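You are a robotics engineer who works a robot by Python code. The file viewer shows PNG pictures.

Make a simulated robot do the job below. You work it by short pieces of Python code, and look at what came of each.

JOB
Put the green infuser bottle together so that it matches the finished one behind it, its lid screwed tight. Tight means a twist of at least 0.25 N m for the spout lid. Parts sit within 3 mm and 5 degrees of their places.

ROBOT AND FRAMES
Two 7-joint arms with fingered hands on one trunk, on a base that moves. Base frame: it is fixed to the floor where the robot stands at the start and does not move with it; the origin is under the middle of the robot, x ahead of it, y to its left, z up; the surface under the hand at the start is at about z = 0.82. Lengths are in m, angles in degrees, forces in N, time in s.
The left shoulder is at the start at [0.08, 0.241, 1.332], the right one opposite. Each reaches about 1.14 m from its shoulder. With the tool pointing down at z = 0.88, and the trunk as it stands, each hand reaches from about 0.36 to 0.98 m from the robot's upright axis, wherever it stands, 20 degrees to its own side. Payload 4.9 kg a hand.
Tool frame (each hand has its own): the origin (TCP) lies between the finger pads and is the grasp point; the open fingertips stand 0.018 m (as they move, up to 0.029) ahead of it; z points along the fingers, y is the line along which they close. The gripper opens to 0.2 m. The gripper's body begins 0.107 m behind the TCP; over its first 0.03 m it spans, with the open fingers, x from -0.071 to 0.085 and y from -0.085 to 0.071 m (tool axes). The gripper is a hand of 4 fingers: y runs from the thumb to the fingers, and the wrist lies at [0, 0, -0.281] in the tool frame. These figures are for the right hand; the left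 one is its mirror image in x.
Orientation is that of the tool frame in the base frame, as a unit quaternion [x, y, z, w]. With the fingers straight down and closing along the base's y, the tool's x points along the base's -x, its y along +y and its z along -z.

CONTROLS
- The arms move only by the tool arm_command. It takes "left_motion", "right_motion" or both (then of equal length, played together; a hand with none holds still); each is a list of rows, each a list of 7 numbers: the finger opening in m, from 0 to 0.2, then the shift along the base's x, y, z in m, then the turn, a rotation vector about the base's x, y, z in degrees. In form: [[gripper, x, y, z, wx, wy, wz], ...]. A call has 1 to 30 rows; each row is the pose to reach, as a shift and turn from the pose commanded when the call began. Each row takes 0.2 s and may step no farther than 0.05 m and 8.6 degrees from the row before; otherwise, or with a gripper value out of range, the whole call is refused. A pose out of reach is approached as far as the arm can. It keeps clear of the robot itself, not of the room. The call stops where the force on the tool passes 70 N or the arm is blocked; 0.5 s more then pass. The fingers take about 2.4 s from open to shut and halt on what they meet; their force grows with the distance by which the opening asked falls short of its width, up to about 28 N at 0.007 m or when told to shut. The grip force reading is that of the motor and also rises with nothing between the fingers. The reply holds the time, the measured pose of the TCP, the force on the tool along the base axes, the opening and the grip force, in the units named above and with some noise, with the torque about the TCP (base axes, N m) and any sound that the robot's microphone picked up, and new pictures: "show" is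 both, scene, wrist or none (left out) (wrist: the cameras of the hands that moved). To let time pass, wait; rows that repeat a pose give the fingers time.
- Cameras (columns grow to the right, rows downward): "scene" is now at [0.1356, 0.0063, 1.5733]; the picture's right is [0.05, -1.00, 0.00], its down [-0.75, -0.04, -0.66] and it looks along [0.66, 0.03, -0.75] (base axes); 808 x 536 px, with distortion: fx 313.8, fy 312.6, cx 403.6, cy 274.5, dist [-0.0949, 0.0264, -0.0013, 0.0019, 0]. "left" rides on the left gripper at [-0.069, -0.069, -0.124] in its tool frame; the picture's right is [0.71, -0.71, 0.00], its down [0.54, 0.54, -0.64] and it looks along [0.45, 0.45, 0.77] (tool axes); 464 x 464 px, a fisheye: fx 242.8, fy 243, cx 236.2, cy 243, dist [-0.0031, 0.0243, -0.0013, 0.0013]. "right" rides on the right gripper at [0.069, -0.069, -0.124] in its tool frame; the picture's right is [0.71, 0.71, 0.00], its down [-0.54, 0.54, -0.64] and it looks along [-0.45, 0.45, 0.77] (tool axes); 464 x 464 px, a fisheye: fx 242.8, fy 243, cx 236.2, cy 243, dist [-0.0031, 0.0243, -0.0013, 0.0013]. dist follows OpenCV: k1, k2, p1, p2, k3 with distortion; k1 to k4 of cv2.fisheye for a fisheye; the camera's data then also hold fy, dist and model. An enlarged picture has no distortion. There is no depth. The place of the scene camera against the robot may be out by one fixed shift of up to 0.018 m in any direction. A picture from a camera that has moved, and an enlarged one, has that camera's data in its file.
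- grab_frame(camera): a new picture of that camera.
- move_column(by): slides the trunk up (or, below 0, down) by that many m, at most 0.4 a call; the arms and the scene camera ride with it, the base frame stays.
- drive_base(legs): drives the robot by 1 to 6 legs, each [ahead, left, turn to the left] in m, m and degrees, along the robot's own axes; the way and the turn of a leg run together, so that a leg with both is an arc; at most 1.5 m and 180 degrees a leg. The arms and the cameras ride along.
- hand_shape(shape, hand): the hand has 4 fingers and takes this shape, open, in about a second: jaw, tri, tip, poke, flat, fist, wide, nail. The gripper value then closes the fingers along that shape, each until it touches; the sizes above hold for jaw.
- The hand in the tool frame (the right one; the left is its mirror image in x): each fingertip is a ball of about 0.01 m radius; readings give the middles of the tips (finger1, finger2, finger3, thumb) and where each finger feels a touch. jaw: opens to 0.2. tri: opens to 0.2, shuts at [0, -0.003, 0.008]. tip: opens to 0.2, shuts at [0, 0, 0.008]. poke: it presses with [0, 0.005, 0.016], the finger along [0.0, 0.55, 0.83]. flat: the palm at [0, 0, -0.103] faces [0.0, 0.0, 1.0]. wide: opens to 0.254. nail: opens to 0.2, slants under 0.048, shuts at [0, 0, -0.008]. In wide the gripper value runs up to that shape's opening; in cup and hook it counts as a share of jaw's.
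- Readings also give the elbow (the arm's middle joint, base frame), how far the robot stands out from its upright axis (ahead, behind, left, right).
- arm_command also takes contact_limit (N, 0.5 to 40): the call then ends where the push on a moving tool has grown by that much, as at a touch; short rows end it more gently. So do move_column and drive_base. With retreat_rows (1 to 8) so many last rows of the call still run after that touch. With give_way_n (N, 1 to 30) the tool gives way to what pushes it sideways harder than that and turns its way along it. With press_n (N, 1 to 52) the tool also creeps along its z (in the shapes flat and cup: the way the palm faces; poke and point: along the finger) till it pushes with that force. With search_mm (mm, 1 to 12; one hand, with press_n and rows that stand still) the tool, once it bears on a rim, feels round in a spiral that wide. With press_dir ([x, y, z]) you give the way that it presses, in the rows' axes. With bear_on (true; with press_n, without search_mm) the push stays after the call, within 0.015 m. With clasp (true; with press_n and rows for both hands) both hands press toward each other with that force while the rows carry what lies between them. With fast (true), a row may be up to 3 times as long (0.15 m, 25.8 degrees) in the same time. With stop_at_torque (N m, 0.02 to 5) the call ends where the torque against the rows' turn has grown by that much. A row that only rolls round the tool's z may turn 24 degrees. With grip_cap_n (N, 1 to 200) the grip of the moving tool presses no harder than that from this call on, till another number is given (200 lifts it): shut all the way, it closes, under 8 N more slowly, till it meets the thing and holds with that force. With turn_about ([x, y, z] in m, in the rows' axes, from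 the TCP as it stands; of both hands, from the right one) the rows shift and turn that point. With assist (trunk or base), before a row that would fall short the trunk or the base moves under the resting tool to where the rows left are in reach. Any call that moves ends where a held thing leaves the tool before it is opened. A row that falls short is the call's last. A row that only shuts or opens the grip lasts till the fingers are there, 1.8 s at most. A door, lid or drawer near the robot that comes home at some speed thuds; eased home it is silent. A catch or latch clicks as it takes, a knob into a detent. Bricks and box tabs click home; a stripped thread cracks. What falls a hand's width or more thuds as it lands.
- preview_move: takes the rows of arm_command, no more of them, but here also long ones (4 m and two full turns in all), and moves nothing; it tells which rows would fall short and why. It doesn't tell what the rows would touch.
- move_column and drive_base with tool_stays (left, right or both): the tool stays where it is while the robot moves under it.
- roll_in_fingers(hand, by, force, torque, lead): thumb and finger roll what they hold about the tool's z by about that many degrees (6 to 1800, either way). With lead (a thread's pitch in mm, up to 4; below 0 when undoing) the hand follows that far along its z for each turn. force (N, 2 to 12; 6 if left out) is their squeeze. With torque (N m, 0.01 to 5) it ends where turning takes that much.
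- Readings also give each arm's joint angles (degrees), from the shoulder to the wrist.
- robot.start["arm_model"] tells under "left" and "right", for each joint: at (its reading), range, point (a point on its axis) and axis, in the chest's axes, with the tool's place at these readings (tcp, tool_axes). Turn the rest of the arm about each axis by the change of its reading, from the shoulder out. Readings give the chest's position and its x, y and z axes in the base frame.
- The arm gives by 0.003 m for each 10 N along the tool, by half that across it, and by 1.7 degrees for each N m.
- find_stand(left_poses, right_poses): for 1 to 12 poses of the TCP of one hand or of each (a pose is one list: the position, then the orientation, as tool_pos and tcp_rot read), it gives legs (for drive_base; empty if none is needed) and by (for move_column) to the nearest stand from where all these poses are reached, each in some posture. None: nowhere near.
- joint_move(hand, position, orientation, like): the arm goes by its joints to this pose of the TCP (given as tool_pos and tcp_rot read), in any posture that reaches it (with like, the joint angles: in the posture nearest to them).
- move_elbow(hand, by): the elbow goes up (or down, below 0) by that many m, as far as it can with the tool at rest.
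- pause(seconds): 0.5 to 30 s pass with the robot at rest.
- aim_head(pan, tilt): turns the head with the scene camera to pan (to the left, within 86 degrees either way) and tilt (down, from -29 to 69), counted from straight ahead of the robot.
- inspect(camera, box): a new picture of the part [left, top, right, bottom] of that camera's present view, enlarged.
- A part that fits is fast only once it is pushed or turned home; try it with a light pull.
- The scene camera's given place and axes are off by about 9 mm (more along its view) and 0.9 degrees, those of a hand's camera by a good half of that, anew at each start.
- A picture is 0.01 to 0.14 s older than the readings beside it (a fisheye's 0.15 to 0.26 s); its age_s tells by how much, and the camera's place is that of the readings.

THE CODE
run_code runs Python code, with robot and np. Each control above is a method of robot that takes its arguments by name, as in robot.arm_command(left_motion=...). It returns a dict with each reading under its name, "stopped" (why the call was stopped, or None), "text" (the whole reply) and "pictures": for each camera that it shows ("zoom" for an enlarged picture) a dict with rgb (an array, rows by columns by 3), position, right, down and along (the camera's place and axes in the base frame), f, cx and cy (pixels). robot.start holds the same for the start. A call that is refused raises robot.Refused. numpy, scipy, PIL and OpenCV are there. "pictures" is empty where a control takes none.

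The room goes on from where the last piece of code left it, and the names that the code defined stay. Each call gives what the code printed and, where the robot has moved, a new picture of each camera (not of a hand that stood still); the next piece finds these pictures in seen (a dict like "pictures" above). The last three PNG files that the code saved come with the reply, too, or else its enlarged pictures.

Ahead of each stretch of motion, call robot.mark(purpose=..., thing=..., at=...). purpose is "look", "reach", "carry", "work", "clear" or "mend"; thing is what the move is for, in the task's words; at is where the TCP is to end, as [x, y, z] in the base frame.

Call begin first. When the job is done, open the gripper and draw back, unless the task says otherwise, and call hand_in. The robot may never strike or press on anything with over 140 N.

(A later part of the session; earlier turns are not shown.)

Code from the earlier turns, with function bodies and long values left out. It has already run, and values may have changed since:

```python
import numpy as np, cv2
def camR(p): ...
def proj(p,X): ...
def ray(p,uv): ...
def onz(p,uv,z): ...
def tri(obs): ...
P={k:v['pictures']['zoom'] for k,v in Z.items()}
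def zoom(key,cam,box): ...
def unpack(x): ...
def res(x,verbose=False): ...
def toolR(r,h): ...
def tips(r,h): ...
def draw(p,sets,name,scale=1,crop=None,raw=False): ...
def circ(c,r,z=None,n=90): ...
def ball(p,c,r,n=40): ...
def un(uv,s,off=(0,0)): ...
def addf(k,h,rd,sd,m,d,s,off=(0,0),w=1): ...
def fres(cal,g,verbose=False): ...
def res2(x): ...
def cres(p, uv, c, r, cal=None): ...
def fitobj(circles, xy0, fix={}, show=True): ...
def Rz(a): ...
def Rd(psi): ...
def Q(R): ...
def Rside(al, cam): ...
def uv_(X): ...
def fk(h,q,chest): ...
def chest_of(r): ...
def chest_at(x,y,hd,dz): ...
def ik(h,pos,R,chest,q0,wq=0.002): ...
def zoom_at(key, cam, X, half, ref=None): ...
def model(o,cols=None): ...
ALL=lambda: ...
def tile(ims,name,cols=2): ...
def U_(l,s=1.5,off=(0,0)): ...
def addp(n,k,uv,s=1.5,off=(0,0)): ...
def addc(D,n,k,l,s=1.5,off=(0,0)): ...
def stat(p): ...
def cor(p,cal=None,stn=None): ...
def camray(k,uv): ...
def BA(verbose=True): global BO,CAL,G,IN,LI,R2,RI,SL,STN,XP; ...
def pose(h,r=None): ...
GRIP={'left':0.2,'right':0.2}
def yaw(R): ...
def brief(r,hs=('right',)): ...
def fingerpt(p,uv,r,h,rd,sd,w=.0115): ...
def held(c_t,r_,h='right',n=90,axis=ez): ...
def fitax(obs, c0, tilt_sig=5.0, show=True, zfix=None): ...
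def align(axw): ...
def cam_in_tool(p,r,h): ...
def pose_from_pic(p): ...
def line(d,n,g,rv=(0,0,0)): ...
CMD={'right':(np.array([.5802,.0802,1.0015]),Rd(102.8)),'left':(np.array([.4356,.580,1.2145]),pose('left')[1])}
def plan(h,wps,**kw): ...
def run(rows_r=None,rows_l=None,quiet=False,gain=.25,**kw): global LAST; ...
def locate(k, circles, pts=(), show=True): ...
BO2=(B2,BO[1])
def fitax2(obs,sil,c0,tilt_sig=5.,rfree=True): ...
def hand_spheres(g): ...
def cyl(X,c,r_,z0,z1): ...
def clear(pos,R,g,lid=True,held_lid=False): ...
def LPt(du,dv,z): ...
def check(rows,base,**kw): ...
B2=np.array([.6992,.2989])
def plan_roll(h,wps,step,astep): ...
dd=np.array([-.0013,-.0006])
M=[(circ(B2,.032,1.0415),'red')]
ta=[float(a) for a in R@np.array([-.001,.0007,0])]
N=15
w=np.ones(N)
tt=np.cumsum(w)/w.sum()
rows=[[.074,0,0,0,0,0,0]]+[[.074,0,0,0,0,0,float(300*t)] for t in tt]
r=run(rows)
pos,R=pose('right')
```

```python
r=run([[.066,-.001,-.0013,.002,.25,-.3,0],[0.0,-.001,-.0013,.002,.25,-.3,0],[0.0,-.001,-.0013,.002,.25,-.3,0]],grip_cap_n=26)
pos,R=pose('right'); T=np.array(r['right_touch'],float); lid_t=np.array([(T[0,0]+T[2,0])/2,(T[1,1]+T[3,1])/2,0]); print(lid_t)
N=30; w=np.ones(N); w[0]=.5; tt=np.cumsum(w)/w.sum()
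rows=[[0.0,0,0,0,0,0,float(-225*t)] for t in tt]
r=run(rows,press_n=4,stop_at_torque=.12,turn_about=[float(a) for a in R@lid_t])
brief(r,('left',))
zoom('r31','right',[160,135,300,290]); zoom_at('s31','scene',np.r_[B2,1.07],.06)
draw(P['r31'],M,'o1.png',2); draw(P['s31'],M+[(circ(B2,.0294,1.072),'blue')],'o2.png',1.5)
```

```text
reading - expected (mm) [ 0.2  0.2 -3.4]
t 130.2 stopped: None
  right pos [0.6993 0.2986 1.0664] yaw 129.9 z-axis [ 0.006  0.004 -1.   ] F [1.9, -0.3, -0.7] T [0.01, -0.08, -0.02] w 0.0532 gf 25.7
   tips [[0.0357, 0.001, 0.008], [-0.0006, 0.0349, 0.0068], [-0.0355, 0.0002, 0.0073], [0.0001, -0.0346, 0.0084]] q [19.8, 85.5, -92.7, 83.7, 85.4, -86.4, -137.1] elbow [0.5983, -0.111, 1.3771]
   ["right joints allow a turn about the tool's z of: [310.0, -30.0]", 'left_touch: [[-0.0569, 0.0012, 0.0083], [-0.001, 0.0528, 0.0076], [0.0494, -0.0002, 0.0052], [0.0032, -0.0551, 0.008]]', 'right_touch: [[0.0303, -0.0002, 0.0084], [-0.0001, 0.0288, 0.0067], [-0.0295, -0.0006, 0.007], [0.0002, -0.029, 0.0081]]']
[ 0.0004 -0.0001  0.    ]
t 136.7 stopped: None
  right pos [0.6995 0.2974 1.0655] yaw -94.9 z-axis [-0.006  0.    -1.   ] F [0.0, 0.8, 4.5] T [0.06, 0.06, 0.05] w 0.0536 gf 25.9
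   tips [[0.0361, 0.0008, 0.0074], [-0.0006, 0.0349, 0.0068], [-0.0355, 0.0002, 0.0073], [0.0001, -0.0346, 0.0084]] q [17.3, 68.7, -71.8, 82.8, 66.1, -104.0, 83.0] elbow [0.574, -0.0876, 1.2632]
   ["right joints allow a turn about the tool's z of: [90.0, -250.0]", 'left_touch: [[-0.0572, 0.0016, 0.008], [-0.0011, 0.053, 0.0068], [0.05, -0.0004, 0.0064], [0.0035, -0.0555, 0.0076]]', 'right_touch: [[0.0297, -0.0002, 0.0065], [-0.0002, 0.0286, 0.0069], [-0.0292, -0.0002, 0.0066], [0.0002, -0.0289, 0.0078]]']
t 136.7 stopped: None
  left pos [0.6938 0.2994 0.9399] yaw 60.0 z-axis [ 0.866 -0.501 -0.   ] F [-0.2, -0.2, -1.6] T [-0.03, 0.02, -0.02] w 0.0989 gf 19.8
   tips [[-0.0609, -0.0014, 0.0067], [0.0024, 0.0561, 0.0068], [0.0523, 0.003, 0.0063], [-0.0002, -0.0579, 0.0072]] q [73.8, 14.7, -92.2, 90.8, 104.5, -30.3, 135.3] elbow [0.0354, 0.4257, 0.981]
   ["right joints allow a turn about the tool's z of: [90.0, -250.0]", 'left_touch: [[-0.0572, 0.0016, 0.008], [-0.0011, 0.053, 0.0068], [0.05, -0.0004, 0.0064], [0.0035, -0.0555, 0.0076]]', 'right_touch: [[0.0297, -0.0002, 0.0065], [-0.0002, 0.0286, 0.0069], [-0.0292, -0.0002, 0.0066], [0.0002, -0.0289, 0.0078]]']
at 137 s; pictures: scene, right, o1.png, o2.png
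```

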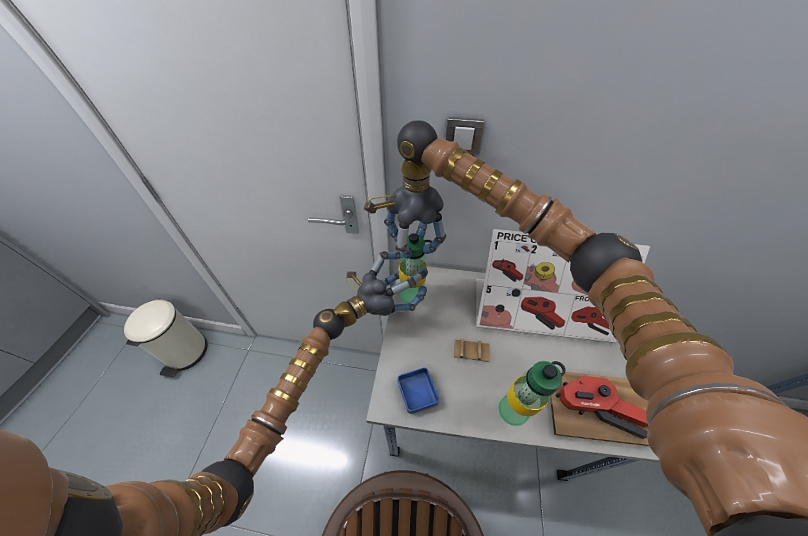

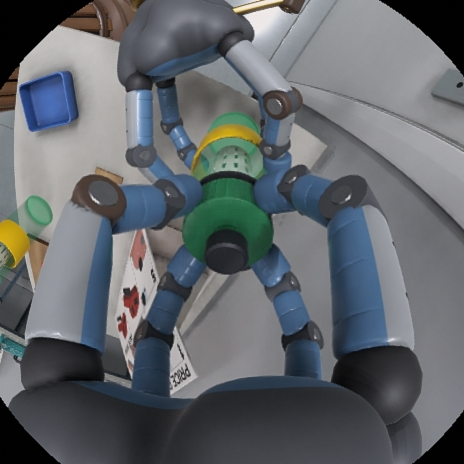

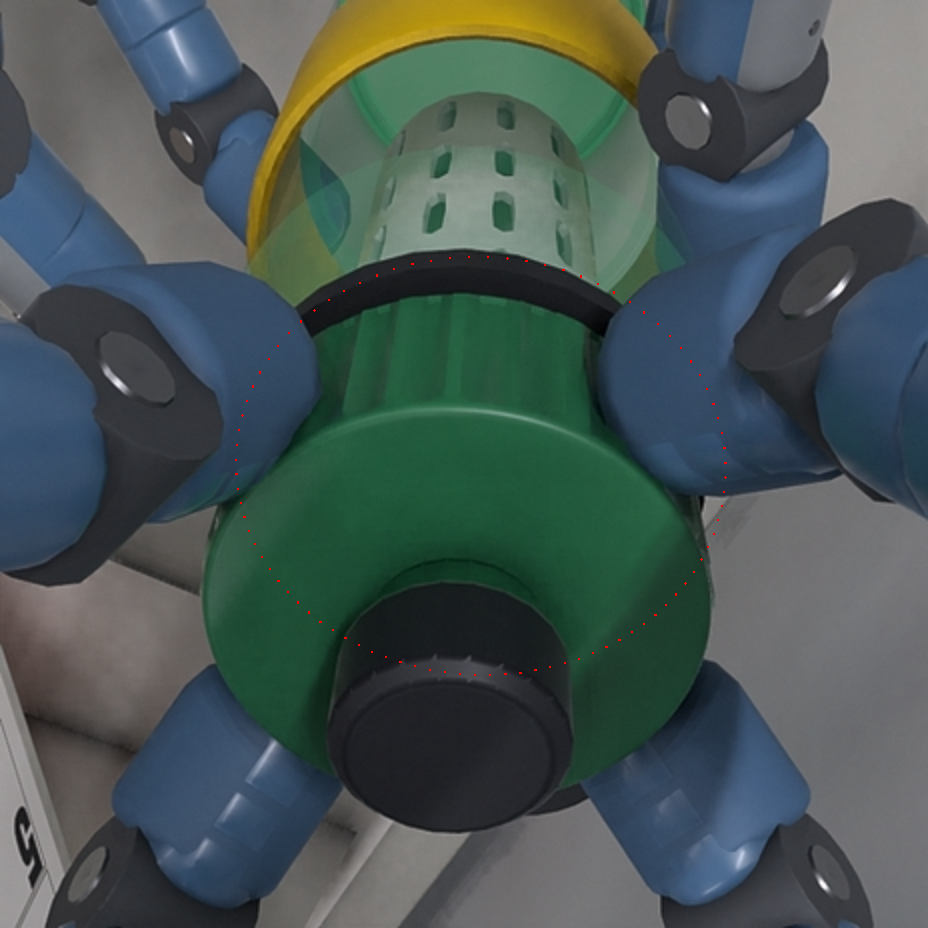

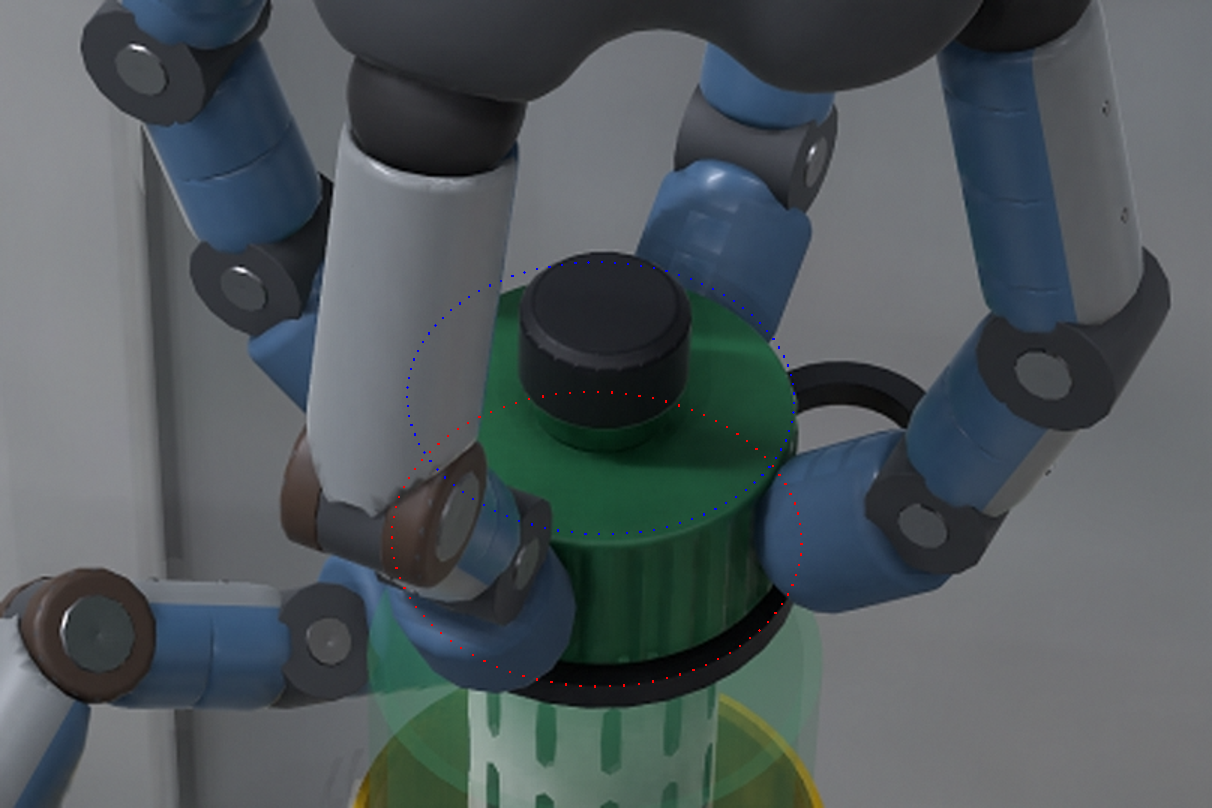

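```python
rows=[[0.0,0,0,0,0,0,-4.0*(i+1)] for i in range(20)]
r=run(rows,press_n=4,stop_at_torque=.15)
brief(r,('left',))
```

```text
t 141.0 stopped: None
  right pos [0.6995 0.2976 1.0637] yaw -174.8 z-axis [-0.006  0.01  -1.   ] F [-0.7, 0.9, 3.2] T [0.06, -0.15, -0.01] w 0.0539 gf 26.3
   tips [[0.0361, 0.0008, 0.0074], [-0.0006, 0.0349, 0.0068], [-0.0355, 0.0002, 0.0073], [0.0001, -0.0346, 0.0084]] q [13.0, 59.7, -58.0, 83.1, 53.2, -112.6, 157.0] elbow [0.5465, -0.0691, 1.2097]
   ["right joints allow a turn about the tool's z of: [10.0, -330.0]", 'left_touch: [[-0.0569, 0.0012, 0.007], [-0.0014, 0.0524, 0.0064], [0.0503, 0.0004, 0.0065], [0.0032, -0.055, 0.0074]]', 'right_touch: [[0.03, 0.0006, 0.007], [-0.0002, 0.0295, 0.0076], [-0.0293, -0.0001, 0.0073], [0.0002, -0.0292, 0.0079]]']
t 141.0 stopped: None
  left pos [0.6939 0.2994 0.9399] yaw 60.2 z-axis [ 0.866 -0.5   -0.003] F [-0.4, -1.1, -0.7] T [-0.03, 0.03, -0.06] w 0.0989 gf 20.2
   tips [[-0.0609, -0.0014, 0.0067], [0.0024, 0.0561, 0.0068], [0.0523, 0.003, 0.0063], [-0.0002, -0.0579, 0.0072]] q [73.7, 14.7, -92.2, 90.8, 104.4, -30.2, 135.5] elbow [0.0348, 0.4276, 0.9803]
   ["right joints allow a turn about the tool's z of: [10.0, -330.0]", 'left_touch: [[-0.0569, 0.0012, 0.007], [-0.0014, 0.0524, 0.0064], [0.0503, 0.0004, 0.0065], [0.0032, -0.055, 0.0074]]', 'right_touch: [[0.03, 0.0006, 0.007], [-0.0002, 0.0295, 0.0076], [-0.0293, -0.0001, 0.0073], [0.0002, -0.0292, 0.0079]]']
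at 141 s; pictures: scene, right
```

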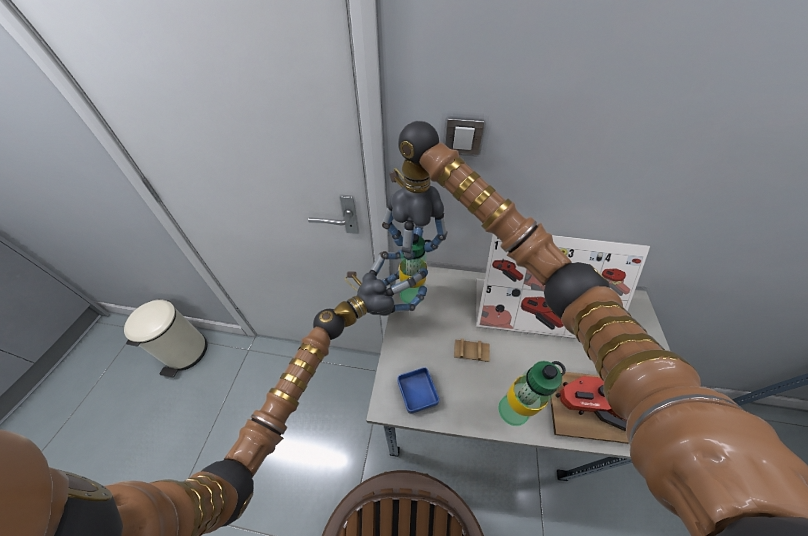

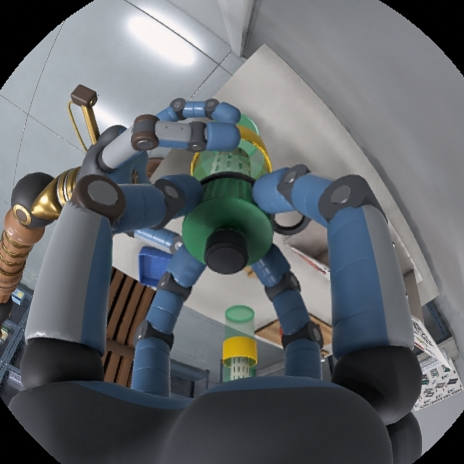

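```python
zoom_at('s32','scene',np.r_[B2,1.06],.05); zoom_at('s32r','scene',[.45,-.073,1.06],.05); zoom('l32','left',[330,190,410,290])
draw(P['s32'],[(circ(B2,.032,1.0415),'red'),(circ(B2,.0294,1.069),'blue')],'o1.png',1.5); draw(P['s32r'],[],'o2.png',1.5); draw(P['l32'],[],'o3.png',1.8)
```

```text
at 141 s; pictures: o1.png, o2.png, o3.png
```

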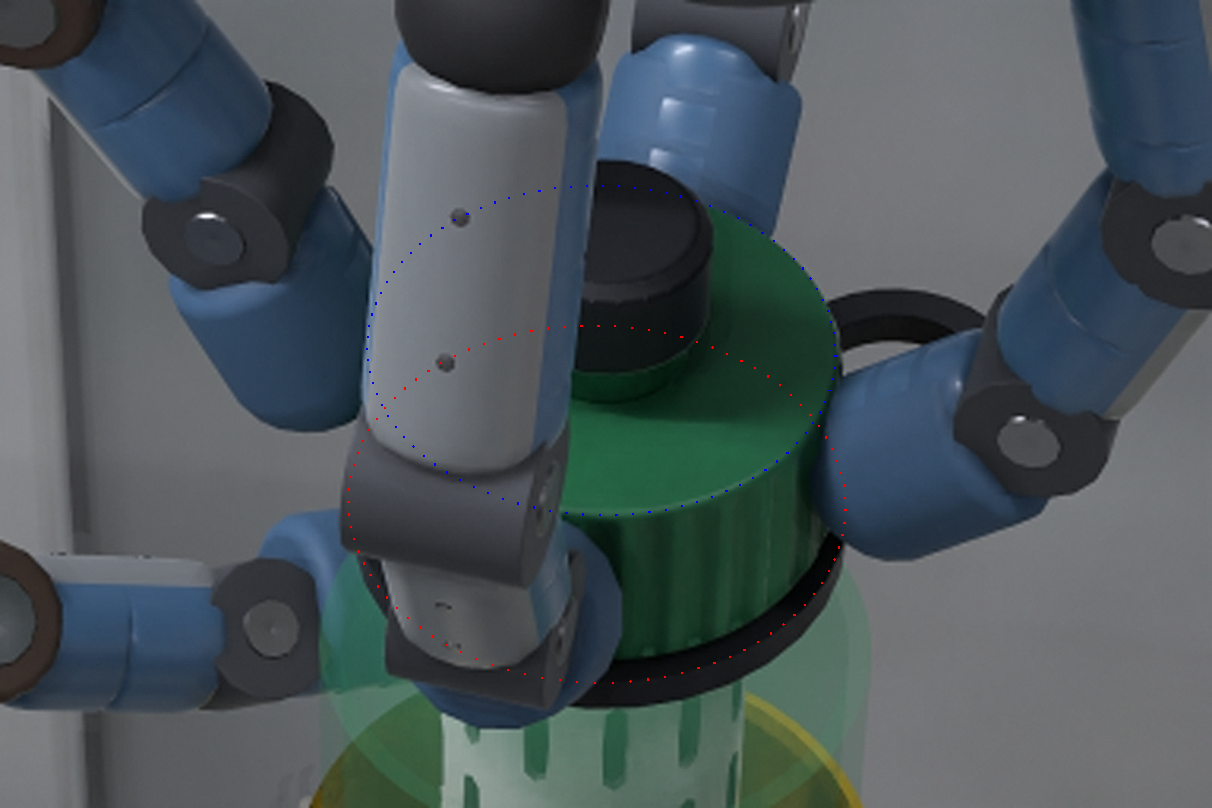

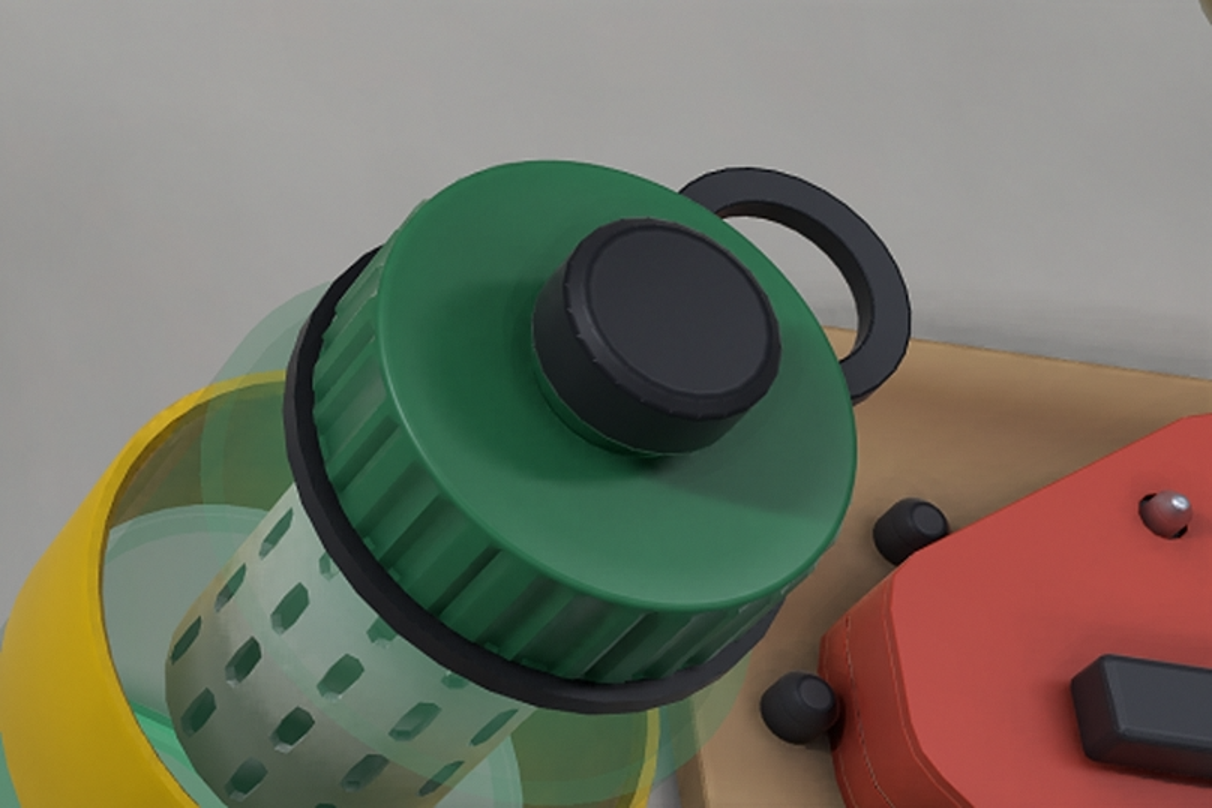

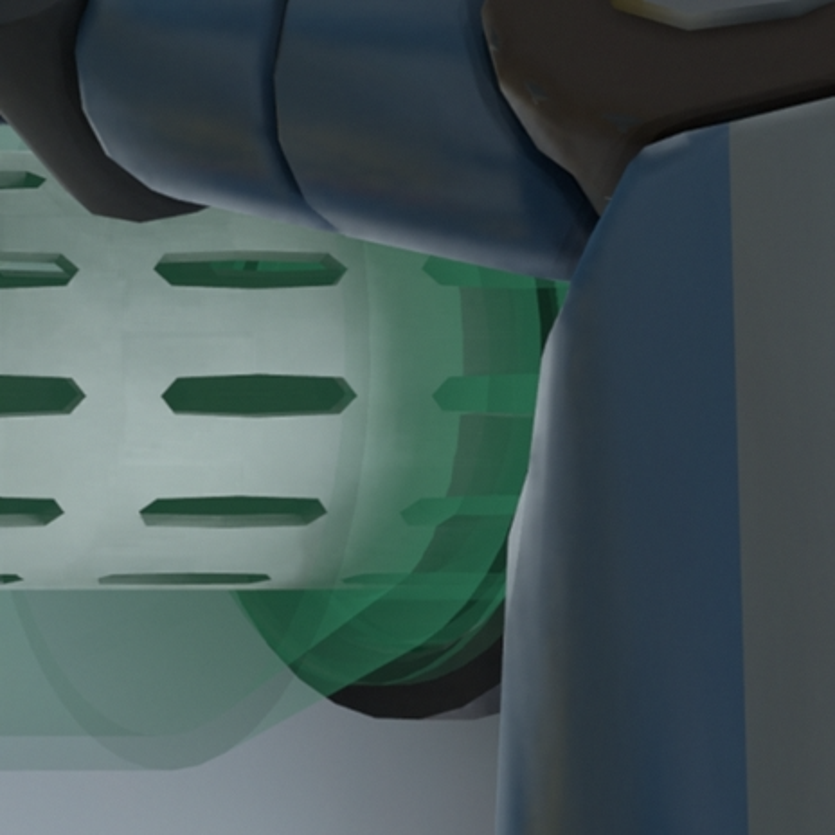

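```python
N=13; w=np.ones(N); w[[0,-1]]=.4; tt=np.cumsum(w)/w.sum()
rows=[[.074,0,0,0,0,0,0]]+[[.074,0,0,0,0,0,float(260*t)] for t in tt]
r=run(rows)
pos,R=pose('right'); zax=R[:,2]
dz=float(np.clip(1.0665-pos[2],0,.003)); rv=np.degrees([-zax[1],zax[0]])*.4
r=run([[.066,0,0,dz,*rv,0],[0.0,0,0,dz,*rv,0],[0.0,0,0,dz,*rv,0]],grip_cap_n=26)
pos,R=pose('right'); T=np.array(r['right_touch'],float); lid_t=np.array([(T[0,0]+T[2,0])/2,(T[1,1]+T[3,1])/2,0]); print(lid_t)
N=30; w=np.ones(N); w[0]=.5; tt=np.cumsum(w)/w.sum()
rows=[[0.0,0,0,0,0,0,float(-180*t)] for t in tt]
r=run(rows,press_n=4,stop_at_torque=.15,turn_about=[float(a) for a in R@lid_t])
brief(r,('left',))
zoom_at('s33','scene',np.r_[B2,1.06],.05)
draw(P['s33'],[(circ(B2,.032,1.0415),'red'),(circ(B2,.0294,1.069),'blue')],'o1.png',1.5)
```

```text
reading - expected (mm) [-1.7  1.  -3.7]
t 145.2 stopped: None
  right pos [0.6978 0.2986 1.06  ] yaw 85.2 z-axis [ 0.004 -0.002 -1.   ] F [0.3, 0.1, -0.7] T [0.02, 0.0, 0.03] w 0.0745 gf 0.1
   tips [[0.0473, -0.0008, 0.0081], [0.0002, 0.0458, 0.0081], [-0.0467, -0.0003, 0.008], [0.0002, -0.0476, 0.0076]] q [19.6, 84.3, -92.2, 83.3, 84.2, -87.1, -92.6] elbow [0.5977, -0.11, 1.3701]
   ["right joints allow a turn about the tool's z of: [270.0, -70.0]", 'left_touch: [[-0.0571, 0.0011, 0.0066], [-0.0008, 0.0527, 0.0071], [0.0499, 0.0006, 0.0073], [0.0034, -0.0546, 0.0087]]']
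  reading - expected (mm) [-0.1 -1.7 -3.6]
t 147.0 stopped: None
  right pos [0.6994 0.2959 1.0631] yaw 85.1 z-axis [ 0.004  0.001 -1.   ] F [-1.4, 0.5, -0.3] T [0.03, -0.03, -0.04] w 0.0618 gf 25.5
   tips [[0.0355, 0.0007, 0.0049], [-0.0003, 0.0315, 0.0075], [-0.0358, 0.0, 0.0063], [0.0, -0.0385, 0.0063]] q [19.8, 84.4, -92.0, 83.7, 84.2, -87.3, -92.1] elbow [0.6005, -0.1102, 1.3675]
   ["right joints allow a turn about the tool's z of: [270.0, -70.0]", 'left_touch: [[-0.0569, 0.0007, 0.0059], [-0.0015, 0.0528, 0.0075], [0.0501, -0.0001, 0.0072], [0.0034, -0.0551, 0.0081]]', 'right_touch: [[0.0293, -0.0016, 0.0058], [0.0008, 0.0253, 0.0068], [-0.0292, -0.001, 0.0065], [0.0, -0.0321, 0.0061]]']
[ 0.     -0.0034  0.    ]
t 151.5 stopped: stopped in row 21 (right hand): the torque grew by the amount asked; the commanded pose is now the measured one
  right pos [0.7032 0.3003 1.0609] yaw -26.6 z-axis [-0.008 -0.006 -1.   ] F [-2.3, 1.2, 0.0] T [-0.01, 0.1, -0.05] w 0.0619 gf 25.9
   tips [[0.0355, 0.0007, 0.0049], [-0.0003, 0.0315, 0.0075], [-0.0358, 0.0, 0.0063], [0.0, -0.0385, 0.0063]] q [18.5, 76.9, -82.6, 81.5, 76.1, -95.6, 16.9] elbow [0.5892, -0.1012, 1.3175]
   ["right joints allow a turn about the tool's z of: [160.0, -190.0]", 'stopped in row 21 (right hand): the torque grew by the amount asked; the commanded pose is now the measured one', 'left_touch: [[-0.0573, 0.0006, 0.008], [-0.0011, 0.0533, 0.007], [0.0502, 0.0001, 0.0069], [0.0029, -0.0551, 0.0075]]', 'right_touch: [[0.0284, -0.0002, 0.006], [0.0004, 0.0256, 0.0071], [-0.029, -0.0011, 0.006], [0.0001, -0.0318, 0.0063]]']
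t 151.5 stopped: stopped in row 21 (right hand): the torque grew by the amount asked; the commanded pose is now the measured one
  left pos [0.6946 0.2992 0.9401] yaw 60.2 z-axis [ 0.863 -0.505 -0.01 ] F [2.1, 1.0, 1.1] T [0.08, 0.12, 0.06] w 0.0984 gf 19.9
   tips [[-0.0606, -0.002, 0.007], [0.0033, 0.0558, 0.0077], [0.0523, 0.003, 0.0063], [-0.0002, -0.0579, 0.0072]] q [73.2, 15.4, -92.2, 91.0, 104.1, -29.9, 136.5] elbow [0.0371, 0.4302, 0.9794]
   ["right joints allow a turn about the tool's z of: [160.0, -190.0]", 'stopped in row 21 (right hand): the torque grew by the amount asked; the commanded pose is now the measured one', 'left_touch: [[-0.0573, 0.0006, 0.008], [-0.0011, 0.0533, 0.007], [0.0502, 0.0001, 0.0069], [0.0029, -0.0551, 0.0075]]', 'right_touch: [[0.0284, -0.0002, 0.006], [0.0004, 0.0256, 0.0071], [-0.029, -0.0011, 0.006], [0.0001, -0.0318, 0.0063]]']
at 152 s; pictures: scene, right, o1.png
```

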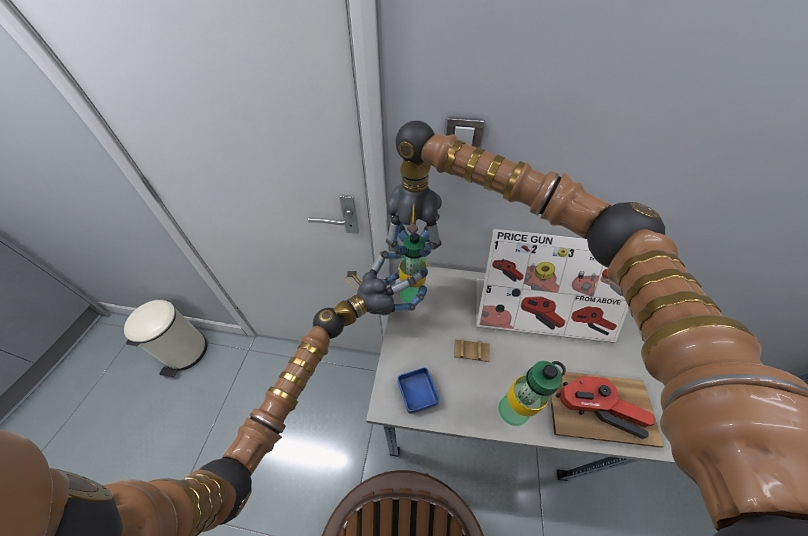

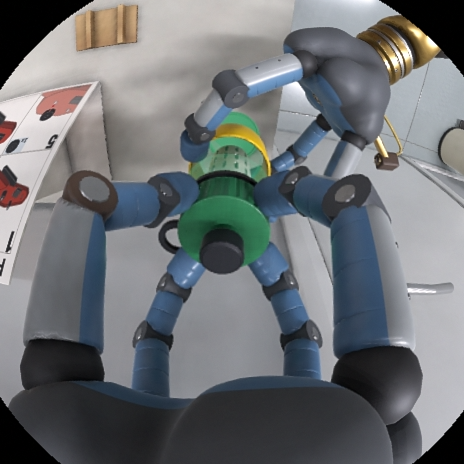

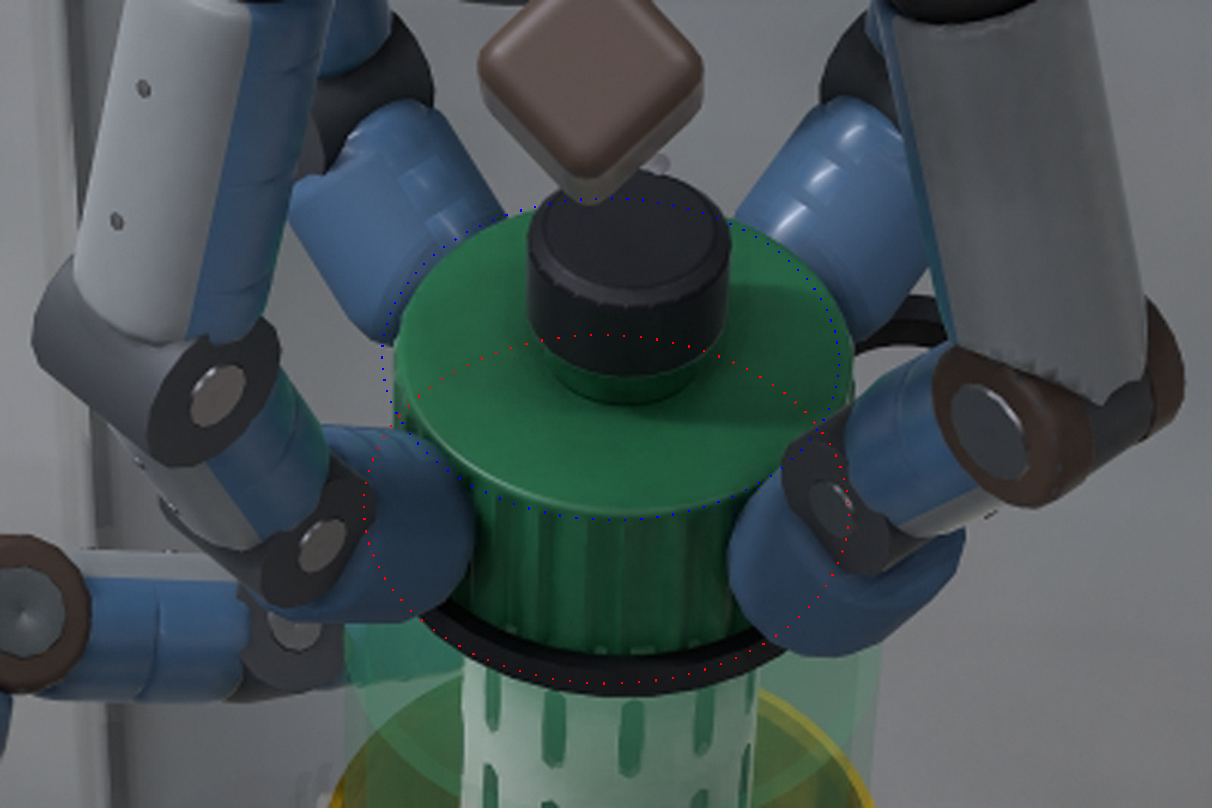

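```python
pos,R=pose('right'); T=np.array(r['right_touch'],float); lid_t=np.array([(T[0,0]+T[2,0])/2,(T[1,1]+T[3,1])/2,0]); y_before=yaw(R)
rows=[[0.0,0,0,0,0,0,-1.5*(i+1)] for i in range(30)]
r=run(rows,stop_at_torque=.4,turn_about=[float(a) for a in R@lid_t])
brief(r,('left',)); print('turned',y_before-yaw(pose('right')[1]))
zoom_at('s34','scene',np.r_[B2,1.06],.05)
draw(P['s34'],[(circ(B2,.032,1.0415),'red'),(circ(B2,.0294,1.069),'blue')],'o1.png',1.5)
```

```text
t 153.6 stopped: stopped in row 6 (right hand): the torque grew by the amount asked; the commanded pose is now the measured one
  right pos [0.7034 0.3007 1.0609] yaw -32.5 z-axis [-0.013 -0.009 -1.   ] F [-2.1, -1.2, 0.7] T [-0.1, 0.07, 0.29] w 0.0618 gf 25.9
   tips [[0.035, -0.0002, 0.0059], [0.001, 0.0319, 0.0073], [-0.0351, -0.0006, 0.0059], [0.0, -0.0385, 0.0063]] q [18.3, 76.3, -81.8, 81.3, 75.6, -96.3, 22.5] elbow [0.59, -0.0989, 1.3152]
   ["right joints allow a turn about the tool's z of: [160.0, -190.0]", 'stopped in row 6 (right hand): the torque grew by the amount asked; the commanded pose is now the measured one', 'left_touch: [[-0.0569, 0.0004, 0.0076], [-0.0007, 0.0531, 0.0064], [0.0497, 0.0001, 0.0075], [0.0029, -0.0552, 0.0082]]', 'right_touch: [[0.0284, -0.0018, 0.0061], [0.0011, 0.0248, 0.0069], [-0.0291, -0.0011, 0.0057], [0.0, -0.0318, 0.0065]]']
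t 153.6 stopped: stopped in row 6 (right hand): the torque grew by the amount asked; the commanded pose is now the measured one
  left pos [0.6941 0.2993 0.9401] yaw 58.9 z-axis [ 0.852 -0.524 -0.008] F [2.4, 0.6, 1.1] T [-0.01, 0.02, -0.29] w 0.0984 gf 19.9
   tips [[-0.0608, -0.0018, 0.0073], [0.002, 0.0558, 0.0069], [0.0523, 0.003, 0.0063], [-0.0002, -0.0579, 0.0072]] q [71.9, 15.9, -91.0, 90.4, 105.2, -31.2, 136.1] elbow [0.0384, 0.4359, 0.9855]
   ["right joints allow a turn about the tool's z of: [160.0, -190.0]", 'stopped in row 6 (right hand): the torque grew by the amount asked; the commanded pose is now the measured one', 'left_touch: [[-0.0569, 0.0004, 0.0076], [-0.0007, 0.0531, 0.0064], [0.0497, 0.0001, 0.0075], [0.0029, -0.0552, 0.0082]]', 'right_touch: [[0.0284, -0.0018, 0.0061], [0.0011, 0.0248, 0.0069], [-0.0291, -0.0011, 0.0057], [0.0, -0.0318, 0.0065]]']
turned 5.922750190009225
at 154 s; pictures: scene, right, o1.png
```

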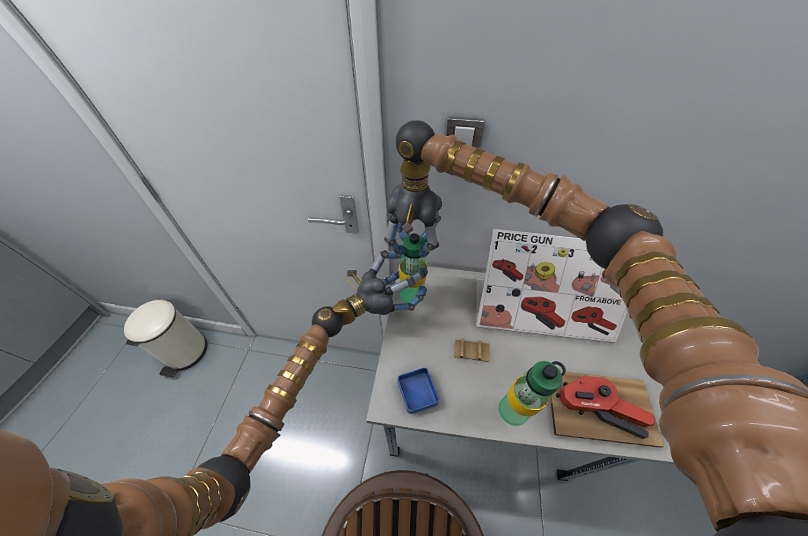

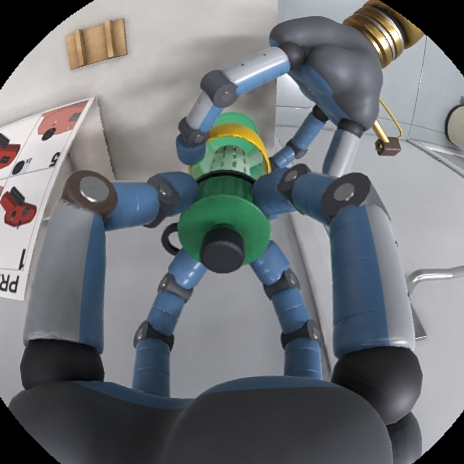

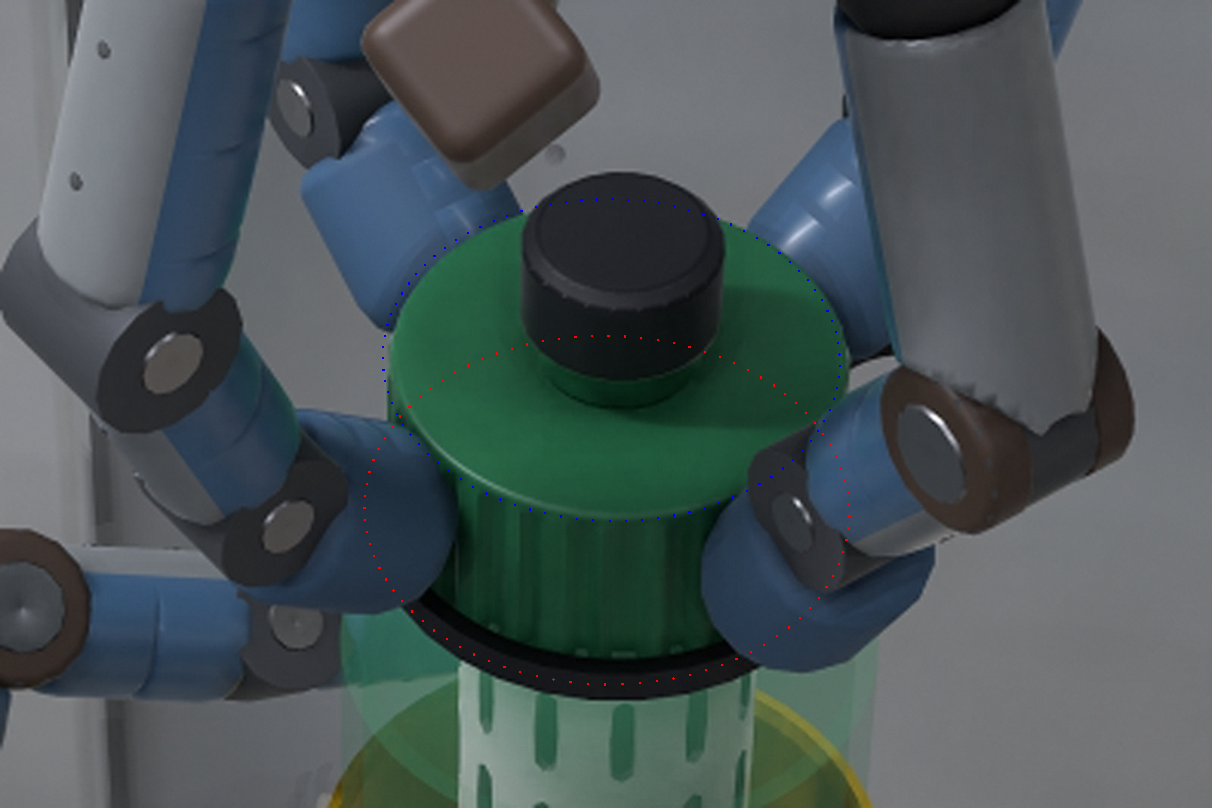

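```python
pos,R=pose('right'); y_before=yaw(R)
rows=[[0.0,0,0,0,0,0,a] for a in (-.9,-1.8,-2.6,-2.6,-2.6)]
r=run(rows,stop_at_torque=.3,turn_about=[float(a) for a in R@lid_t])
brief(r,('left',)); print('turned',y_before-yaw(pose('right')[1]))
```

```text
reading - expected (mm) [-0.3 -0.9  0. ]
t 155.5 stopped: None
  right pos [0.7031 0.2998 1.0609] yaw -34.8 z-axis [-0.012 -0.011 -1.   ] F [-1.7, 0.4, 0.1] T [-0.05, 0.1, 0.47] w 0.0618 gf 26.5
   tips [[0.035, -0.0002, 0.0059], [0.001, 0.0319, 0.0073], [-0.0349, 0.0003, 0.0057], [0.0, -0.0385, 0.0063]] q [18.4, 76.1, -81.5, 81.4, 75.3, -96.5, 24.7] elbow [0.5888, -0.0961, 1.3125]
   ["right joints allow a turn about the tool's z of: [150.0, -190.0]", 'left_touch: [[-0.057, 0.0015, 0.0076], [-0.0008, 0.0528, 0.0072], [0.0501, 0.0006, 0.007], [0.0038, -0.0546, 0.0078]]', 'right_touch: [[0.0289, -0.0007, 0.0066], [0.0013, 0.0248, 0.0069], [-0.0289, -0.0007, 0.0057], [0.0002, -0.0318, 0.0063]]']
t 155.5 stopped: None
  left pos [0.6944 0.2989 0.9402] yaw 58.8 z-axis [ 0.852 -0.524 -0.007] F [2.1, -0.4, 0.5] T [0.03, 0.04, -0.47] w 0.0984 gf 20.1
   tips [[-0.0608, -0.0018, 0.0073], [0.002, 0.0558, 0.0069], [0.0523, 0.003, 0.0063], [-0.0002, -0.0579, 0.0072]] q [71.7, 16.1, -90.8, 90.4, 105.3, -31.4, 136.0] elbow [0.0398, 0.4387, 0.9839]
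   ["right joints allow a turn about the tool's z of: [150.0, -190.0]", 'left_touch: [[-0.057, 0.0015, 0.0076], [-0.0008, 0.0528, 0.0072], [0.0501, 0.0006, 0.007], [0.0038, -0.0546, 0.0078]]', 'right_touch: [[0.0289, -0.0007, 0.0066], [0.0013, 0.0248, 0.0069], [-0.0289, -0.0007, 0.0057], [0.0002, -0.0318, 0.0063]]']
turned 2.282362703882079
at 156 s; pictures: scene
```

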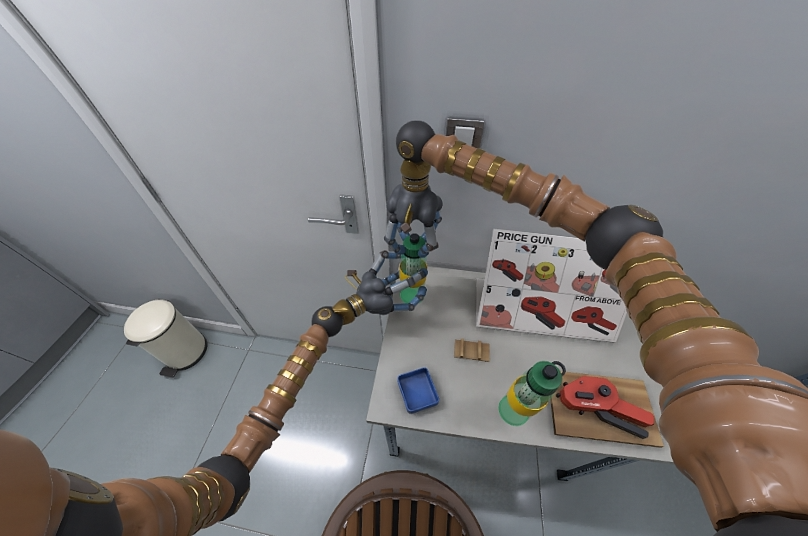

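```python
CMD['right']=pose('right'); pos,R=CMD['right']
end=np.array([.61,.13,1.19])
robot.mark(purpose='clear',thing='spout lid',at=[float(a) for a in end])
rows=plan('right',[(pos+[0,0,.065],R,.09),(pos+[-.025,-.04,.11],Rz(8)@R,.10),(end,Rz(30)@R,.12)],step=.035)
rows=[[.084,0,0,0,0,0,0]]+[[max(x[0],.084)]+x[1:] for x in rows]
print(robot.preview_move(right_motion=rows)['text'])
r=run(rows); brief(r,('left',))
zoom_at('s35','scene',np.r_[B2,.96],.14); zoom_at('s35b','scene',np.r_[B2,1.06],.055)
draw(P['s35'],model(BO2)+[(circ(B2,.0398,.969),'blue')],'o1.png',1.5); draw(P['s35b'],[(circ(B2,.032,1.0415),'red'),(circ(B2,.0294,1.068),'blue')],'o2.png',1.5)
```

```text
every row is in reach
right fingertips at the last pose, as now bent (base frame): [[0.575, 0.134, 1.184], [0.612, 0.162, 1.183], [0.645, 0.128, 1.184], [0.606, 0.092, 1.184]]
  reading - expected (mm) [-0.7 -0.3 -1.7]
t 159.8 stopped: None
  right pos [0.6093 0.1297 1.1883] yaw -5.4 z-axis [-0.003 -0.014 -1.   ] F [-0.6, 0.3, -0.8] T [-0.03, -0.03, 0.0] w 0.1196 gf 0.1
   tips [[0.0699, -0.0008, 0.0084], [0.0006, 0.069, 0.008], [-0.0691, 0.0006, 0.0072], [-0.0001, -0.0698, 0.0083]] q [41.5, 88.6, -81.2, 115.2, 92.5, -99.1, 8.2] elbow [0.5779, -0.28, 1.4124]
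   ["right joints allow a turn about the tool's z of: [160.0, -180.0]", 'left_touch: [[-0.0568, 0.0004, 0.008], [-0.0012, 0.0538, 0.0062], [0.0501, -0.0003, 0.0067], [0.0027, -0.056, 0.0072]]']
t 159.8 stopped: None
  left pos [0.6946 0.2986 0.9402] yaw 59.3 z-axis [ 0.858 -0.514 -0.004] F [-0.9, -0.1, 0.7] T [0.0, -0.03, 0.02] w 0.0982 gf 20.2
   tips [[-0.0599, -0.0021, 0.0064], [0.002, 0.0558, 0.0069], [0.0523, 0.003, 0.0063], [-0.0002, -0.0579, 0.0072]] q [72.5, 15.5, -91.3, 90.5, 104.9, -30.9, 135.9] elbow [0.0352, 0.433, 0.9835]
   ["right joints allow a turn about the tool's z of: [160.0, -180.0]", 'left_touch: [[-0.0568, 0.0004, 0.008], [-0.0012, 0.0538, 0.0062], [0.0501, -0.0003, 0.0067], [0.0027, -0.056, 0.0072]]']
at 160 s; pictures: scene, right, o1.png, o2.png
```

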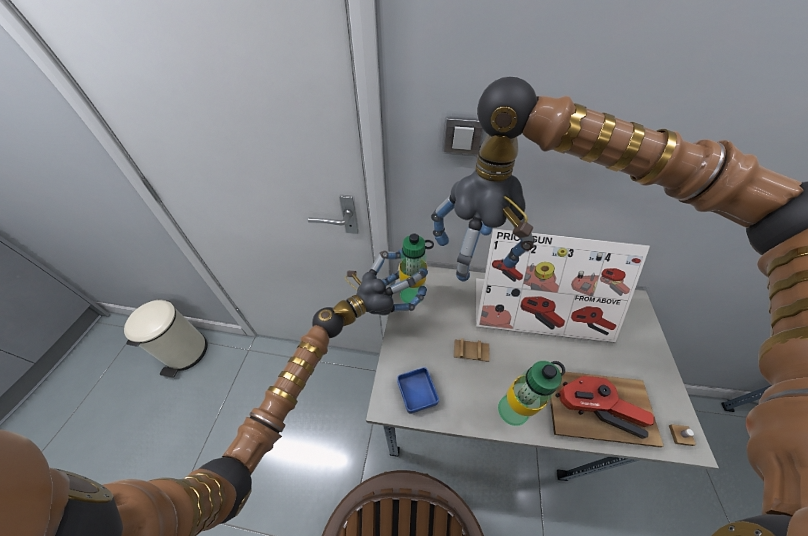

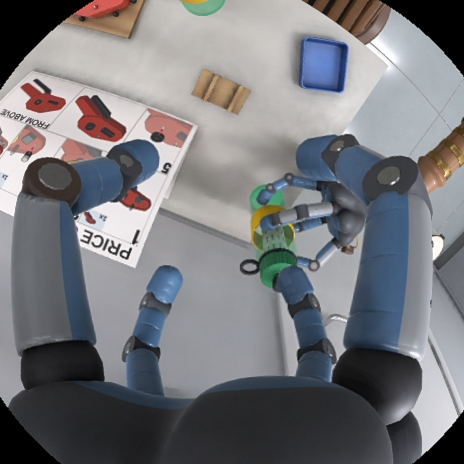

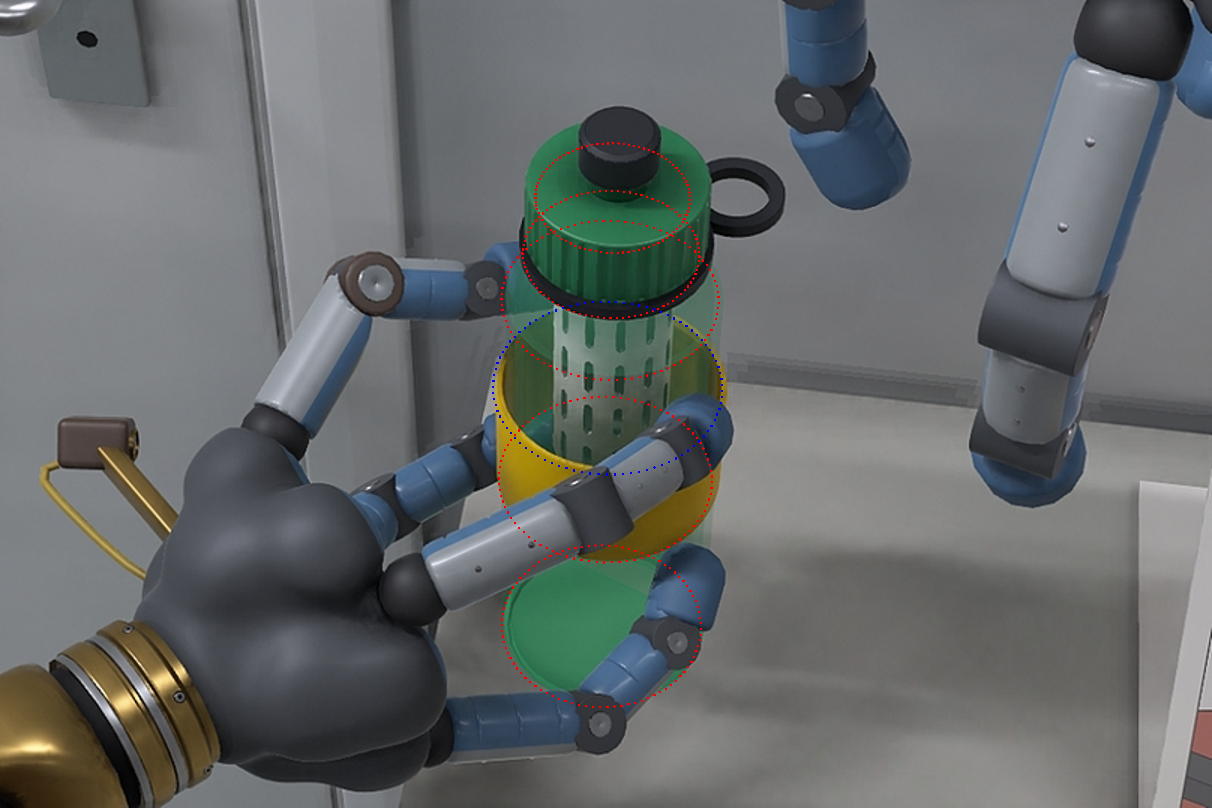

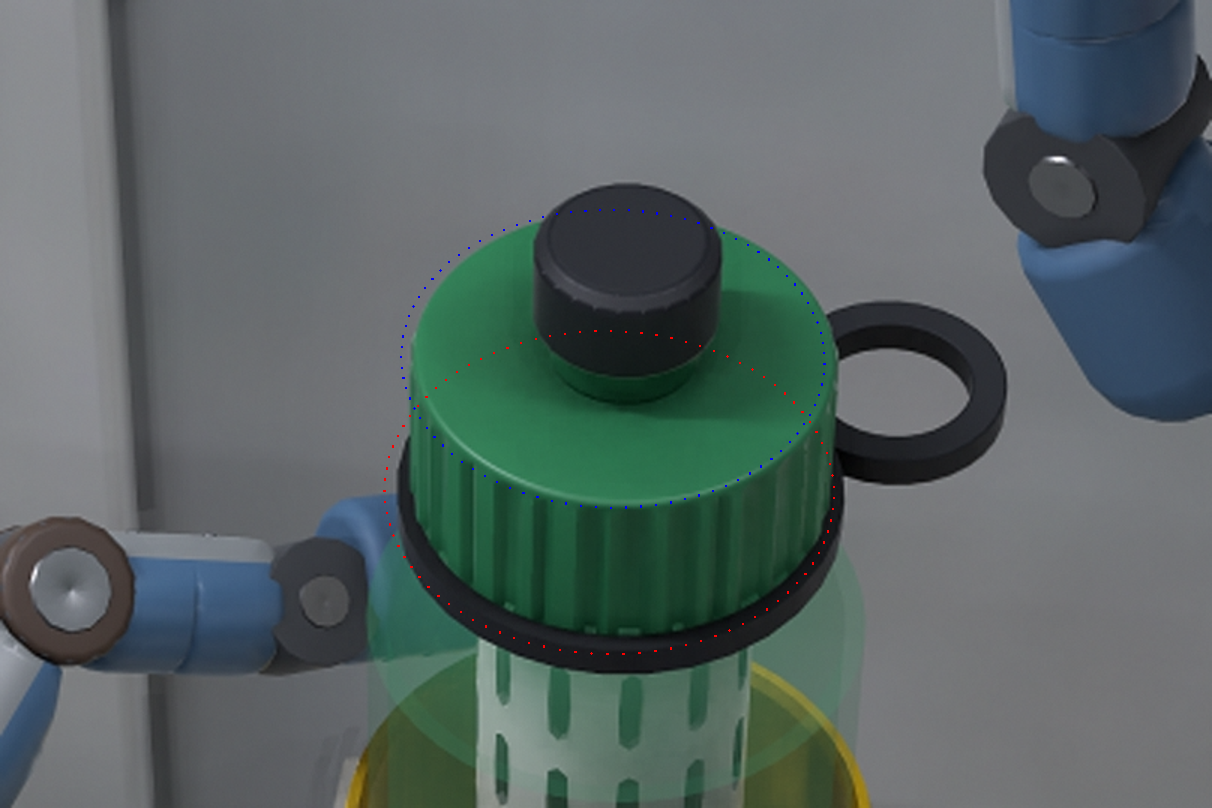

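```python
CMD['left']=pose('left'); pos,R=CMD['left']; zb=R[:,2].copy(); zb[2]=0; zb/=np.linalg.norm(zb)
end=pos-.15*zb+[0,0,.04]
robot.mark(purpose='clear',thing='green bottle body',at=[float(a) for a in end])
GRIP['left']=.156
rows=[[.12,0,0,0,0,0,0],[.156,0,0,0,0,0,0]]+plan('left',[(pos-.075*zb,R,.156),(end,R,.16)],step=.028)
print(robot.preview_move(left_motion=rows)['text'])
r=run(None,rows)
zoom_at('s36','scene',np.r_[B2,.96],.13); zoom('l36','left',[110,100,350,240]); zoom_at('s36r','scene',[.45,-.073,.96],.13)
draw(P['s36'],[],'o1.png',1.5); draw(P['l36'],[],'o2.png',2.5); draw(P['s36r'],[],'o3.png',1.5)
```

```text
every row is in reach
left fingertips at the last pose, as now bent (base frame): [[0.594, 0.41, 0.939], [0.55, 0.337, 0.942], [0.552, 0.338, 1.015], [0.593, 0.408, 1.021]]
  reading - expected (mm) [-0.7  0.8 -0.5]
t 164.1 stopped: None
  left pos [0.5652 0.3765 0.9797] yaw 59.4 z-axis [ 0.857 -0.515 -0.007] F [0.5, 0.4, 0.4] T [-0.03, -0.01, 0.01] w 0.1594 gf 0.0
   tips [[-0.0889, -0.0001, 0.0088], [-0.0002, 0.0896, 0.0093], [0.0896, 0.0006, 0.009], [-0.0001, -0.0888, 0.0086]] q [99.6, 36.6, -121.5, 107.6, 127.0, -24.0, 128.3] elbow [-0.088, 0.548, 1.0423]
   ["left joints allow a turn about the tool's z of: [310.0, -70.0]"]
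at 164 s; pictures: scene, left, o1.png, o2.png, o3.png
```

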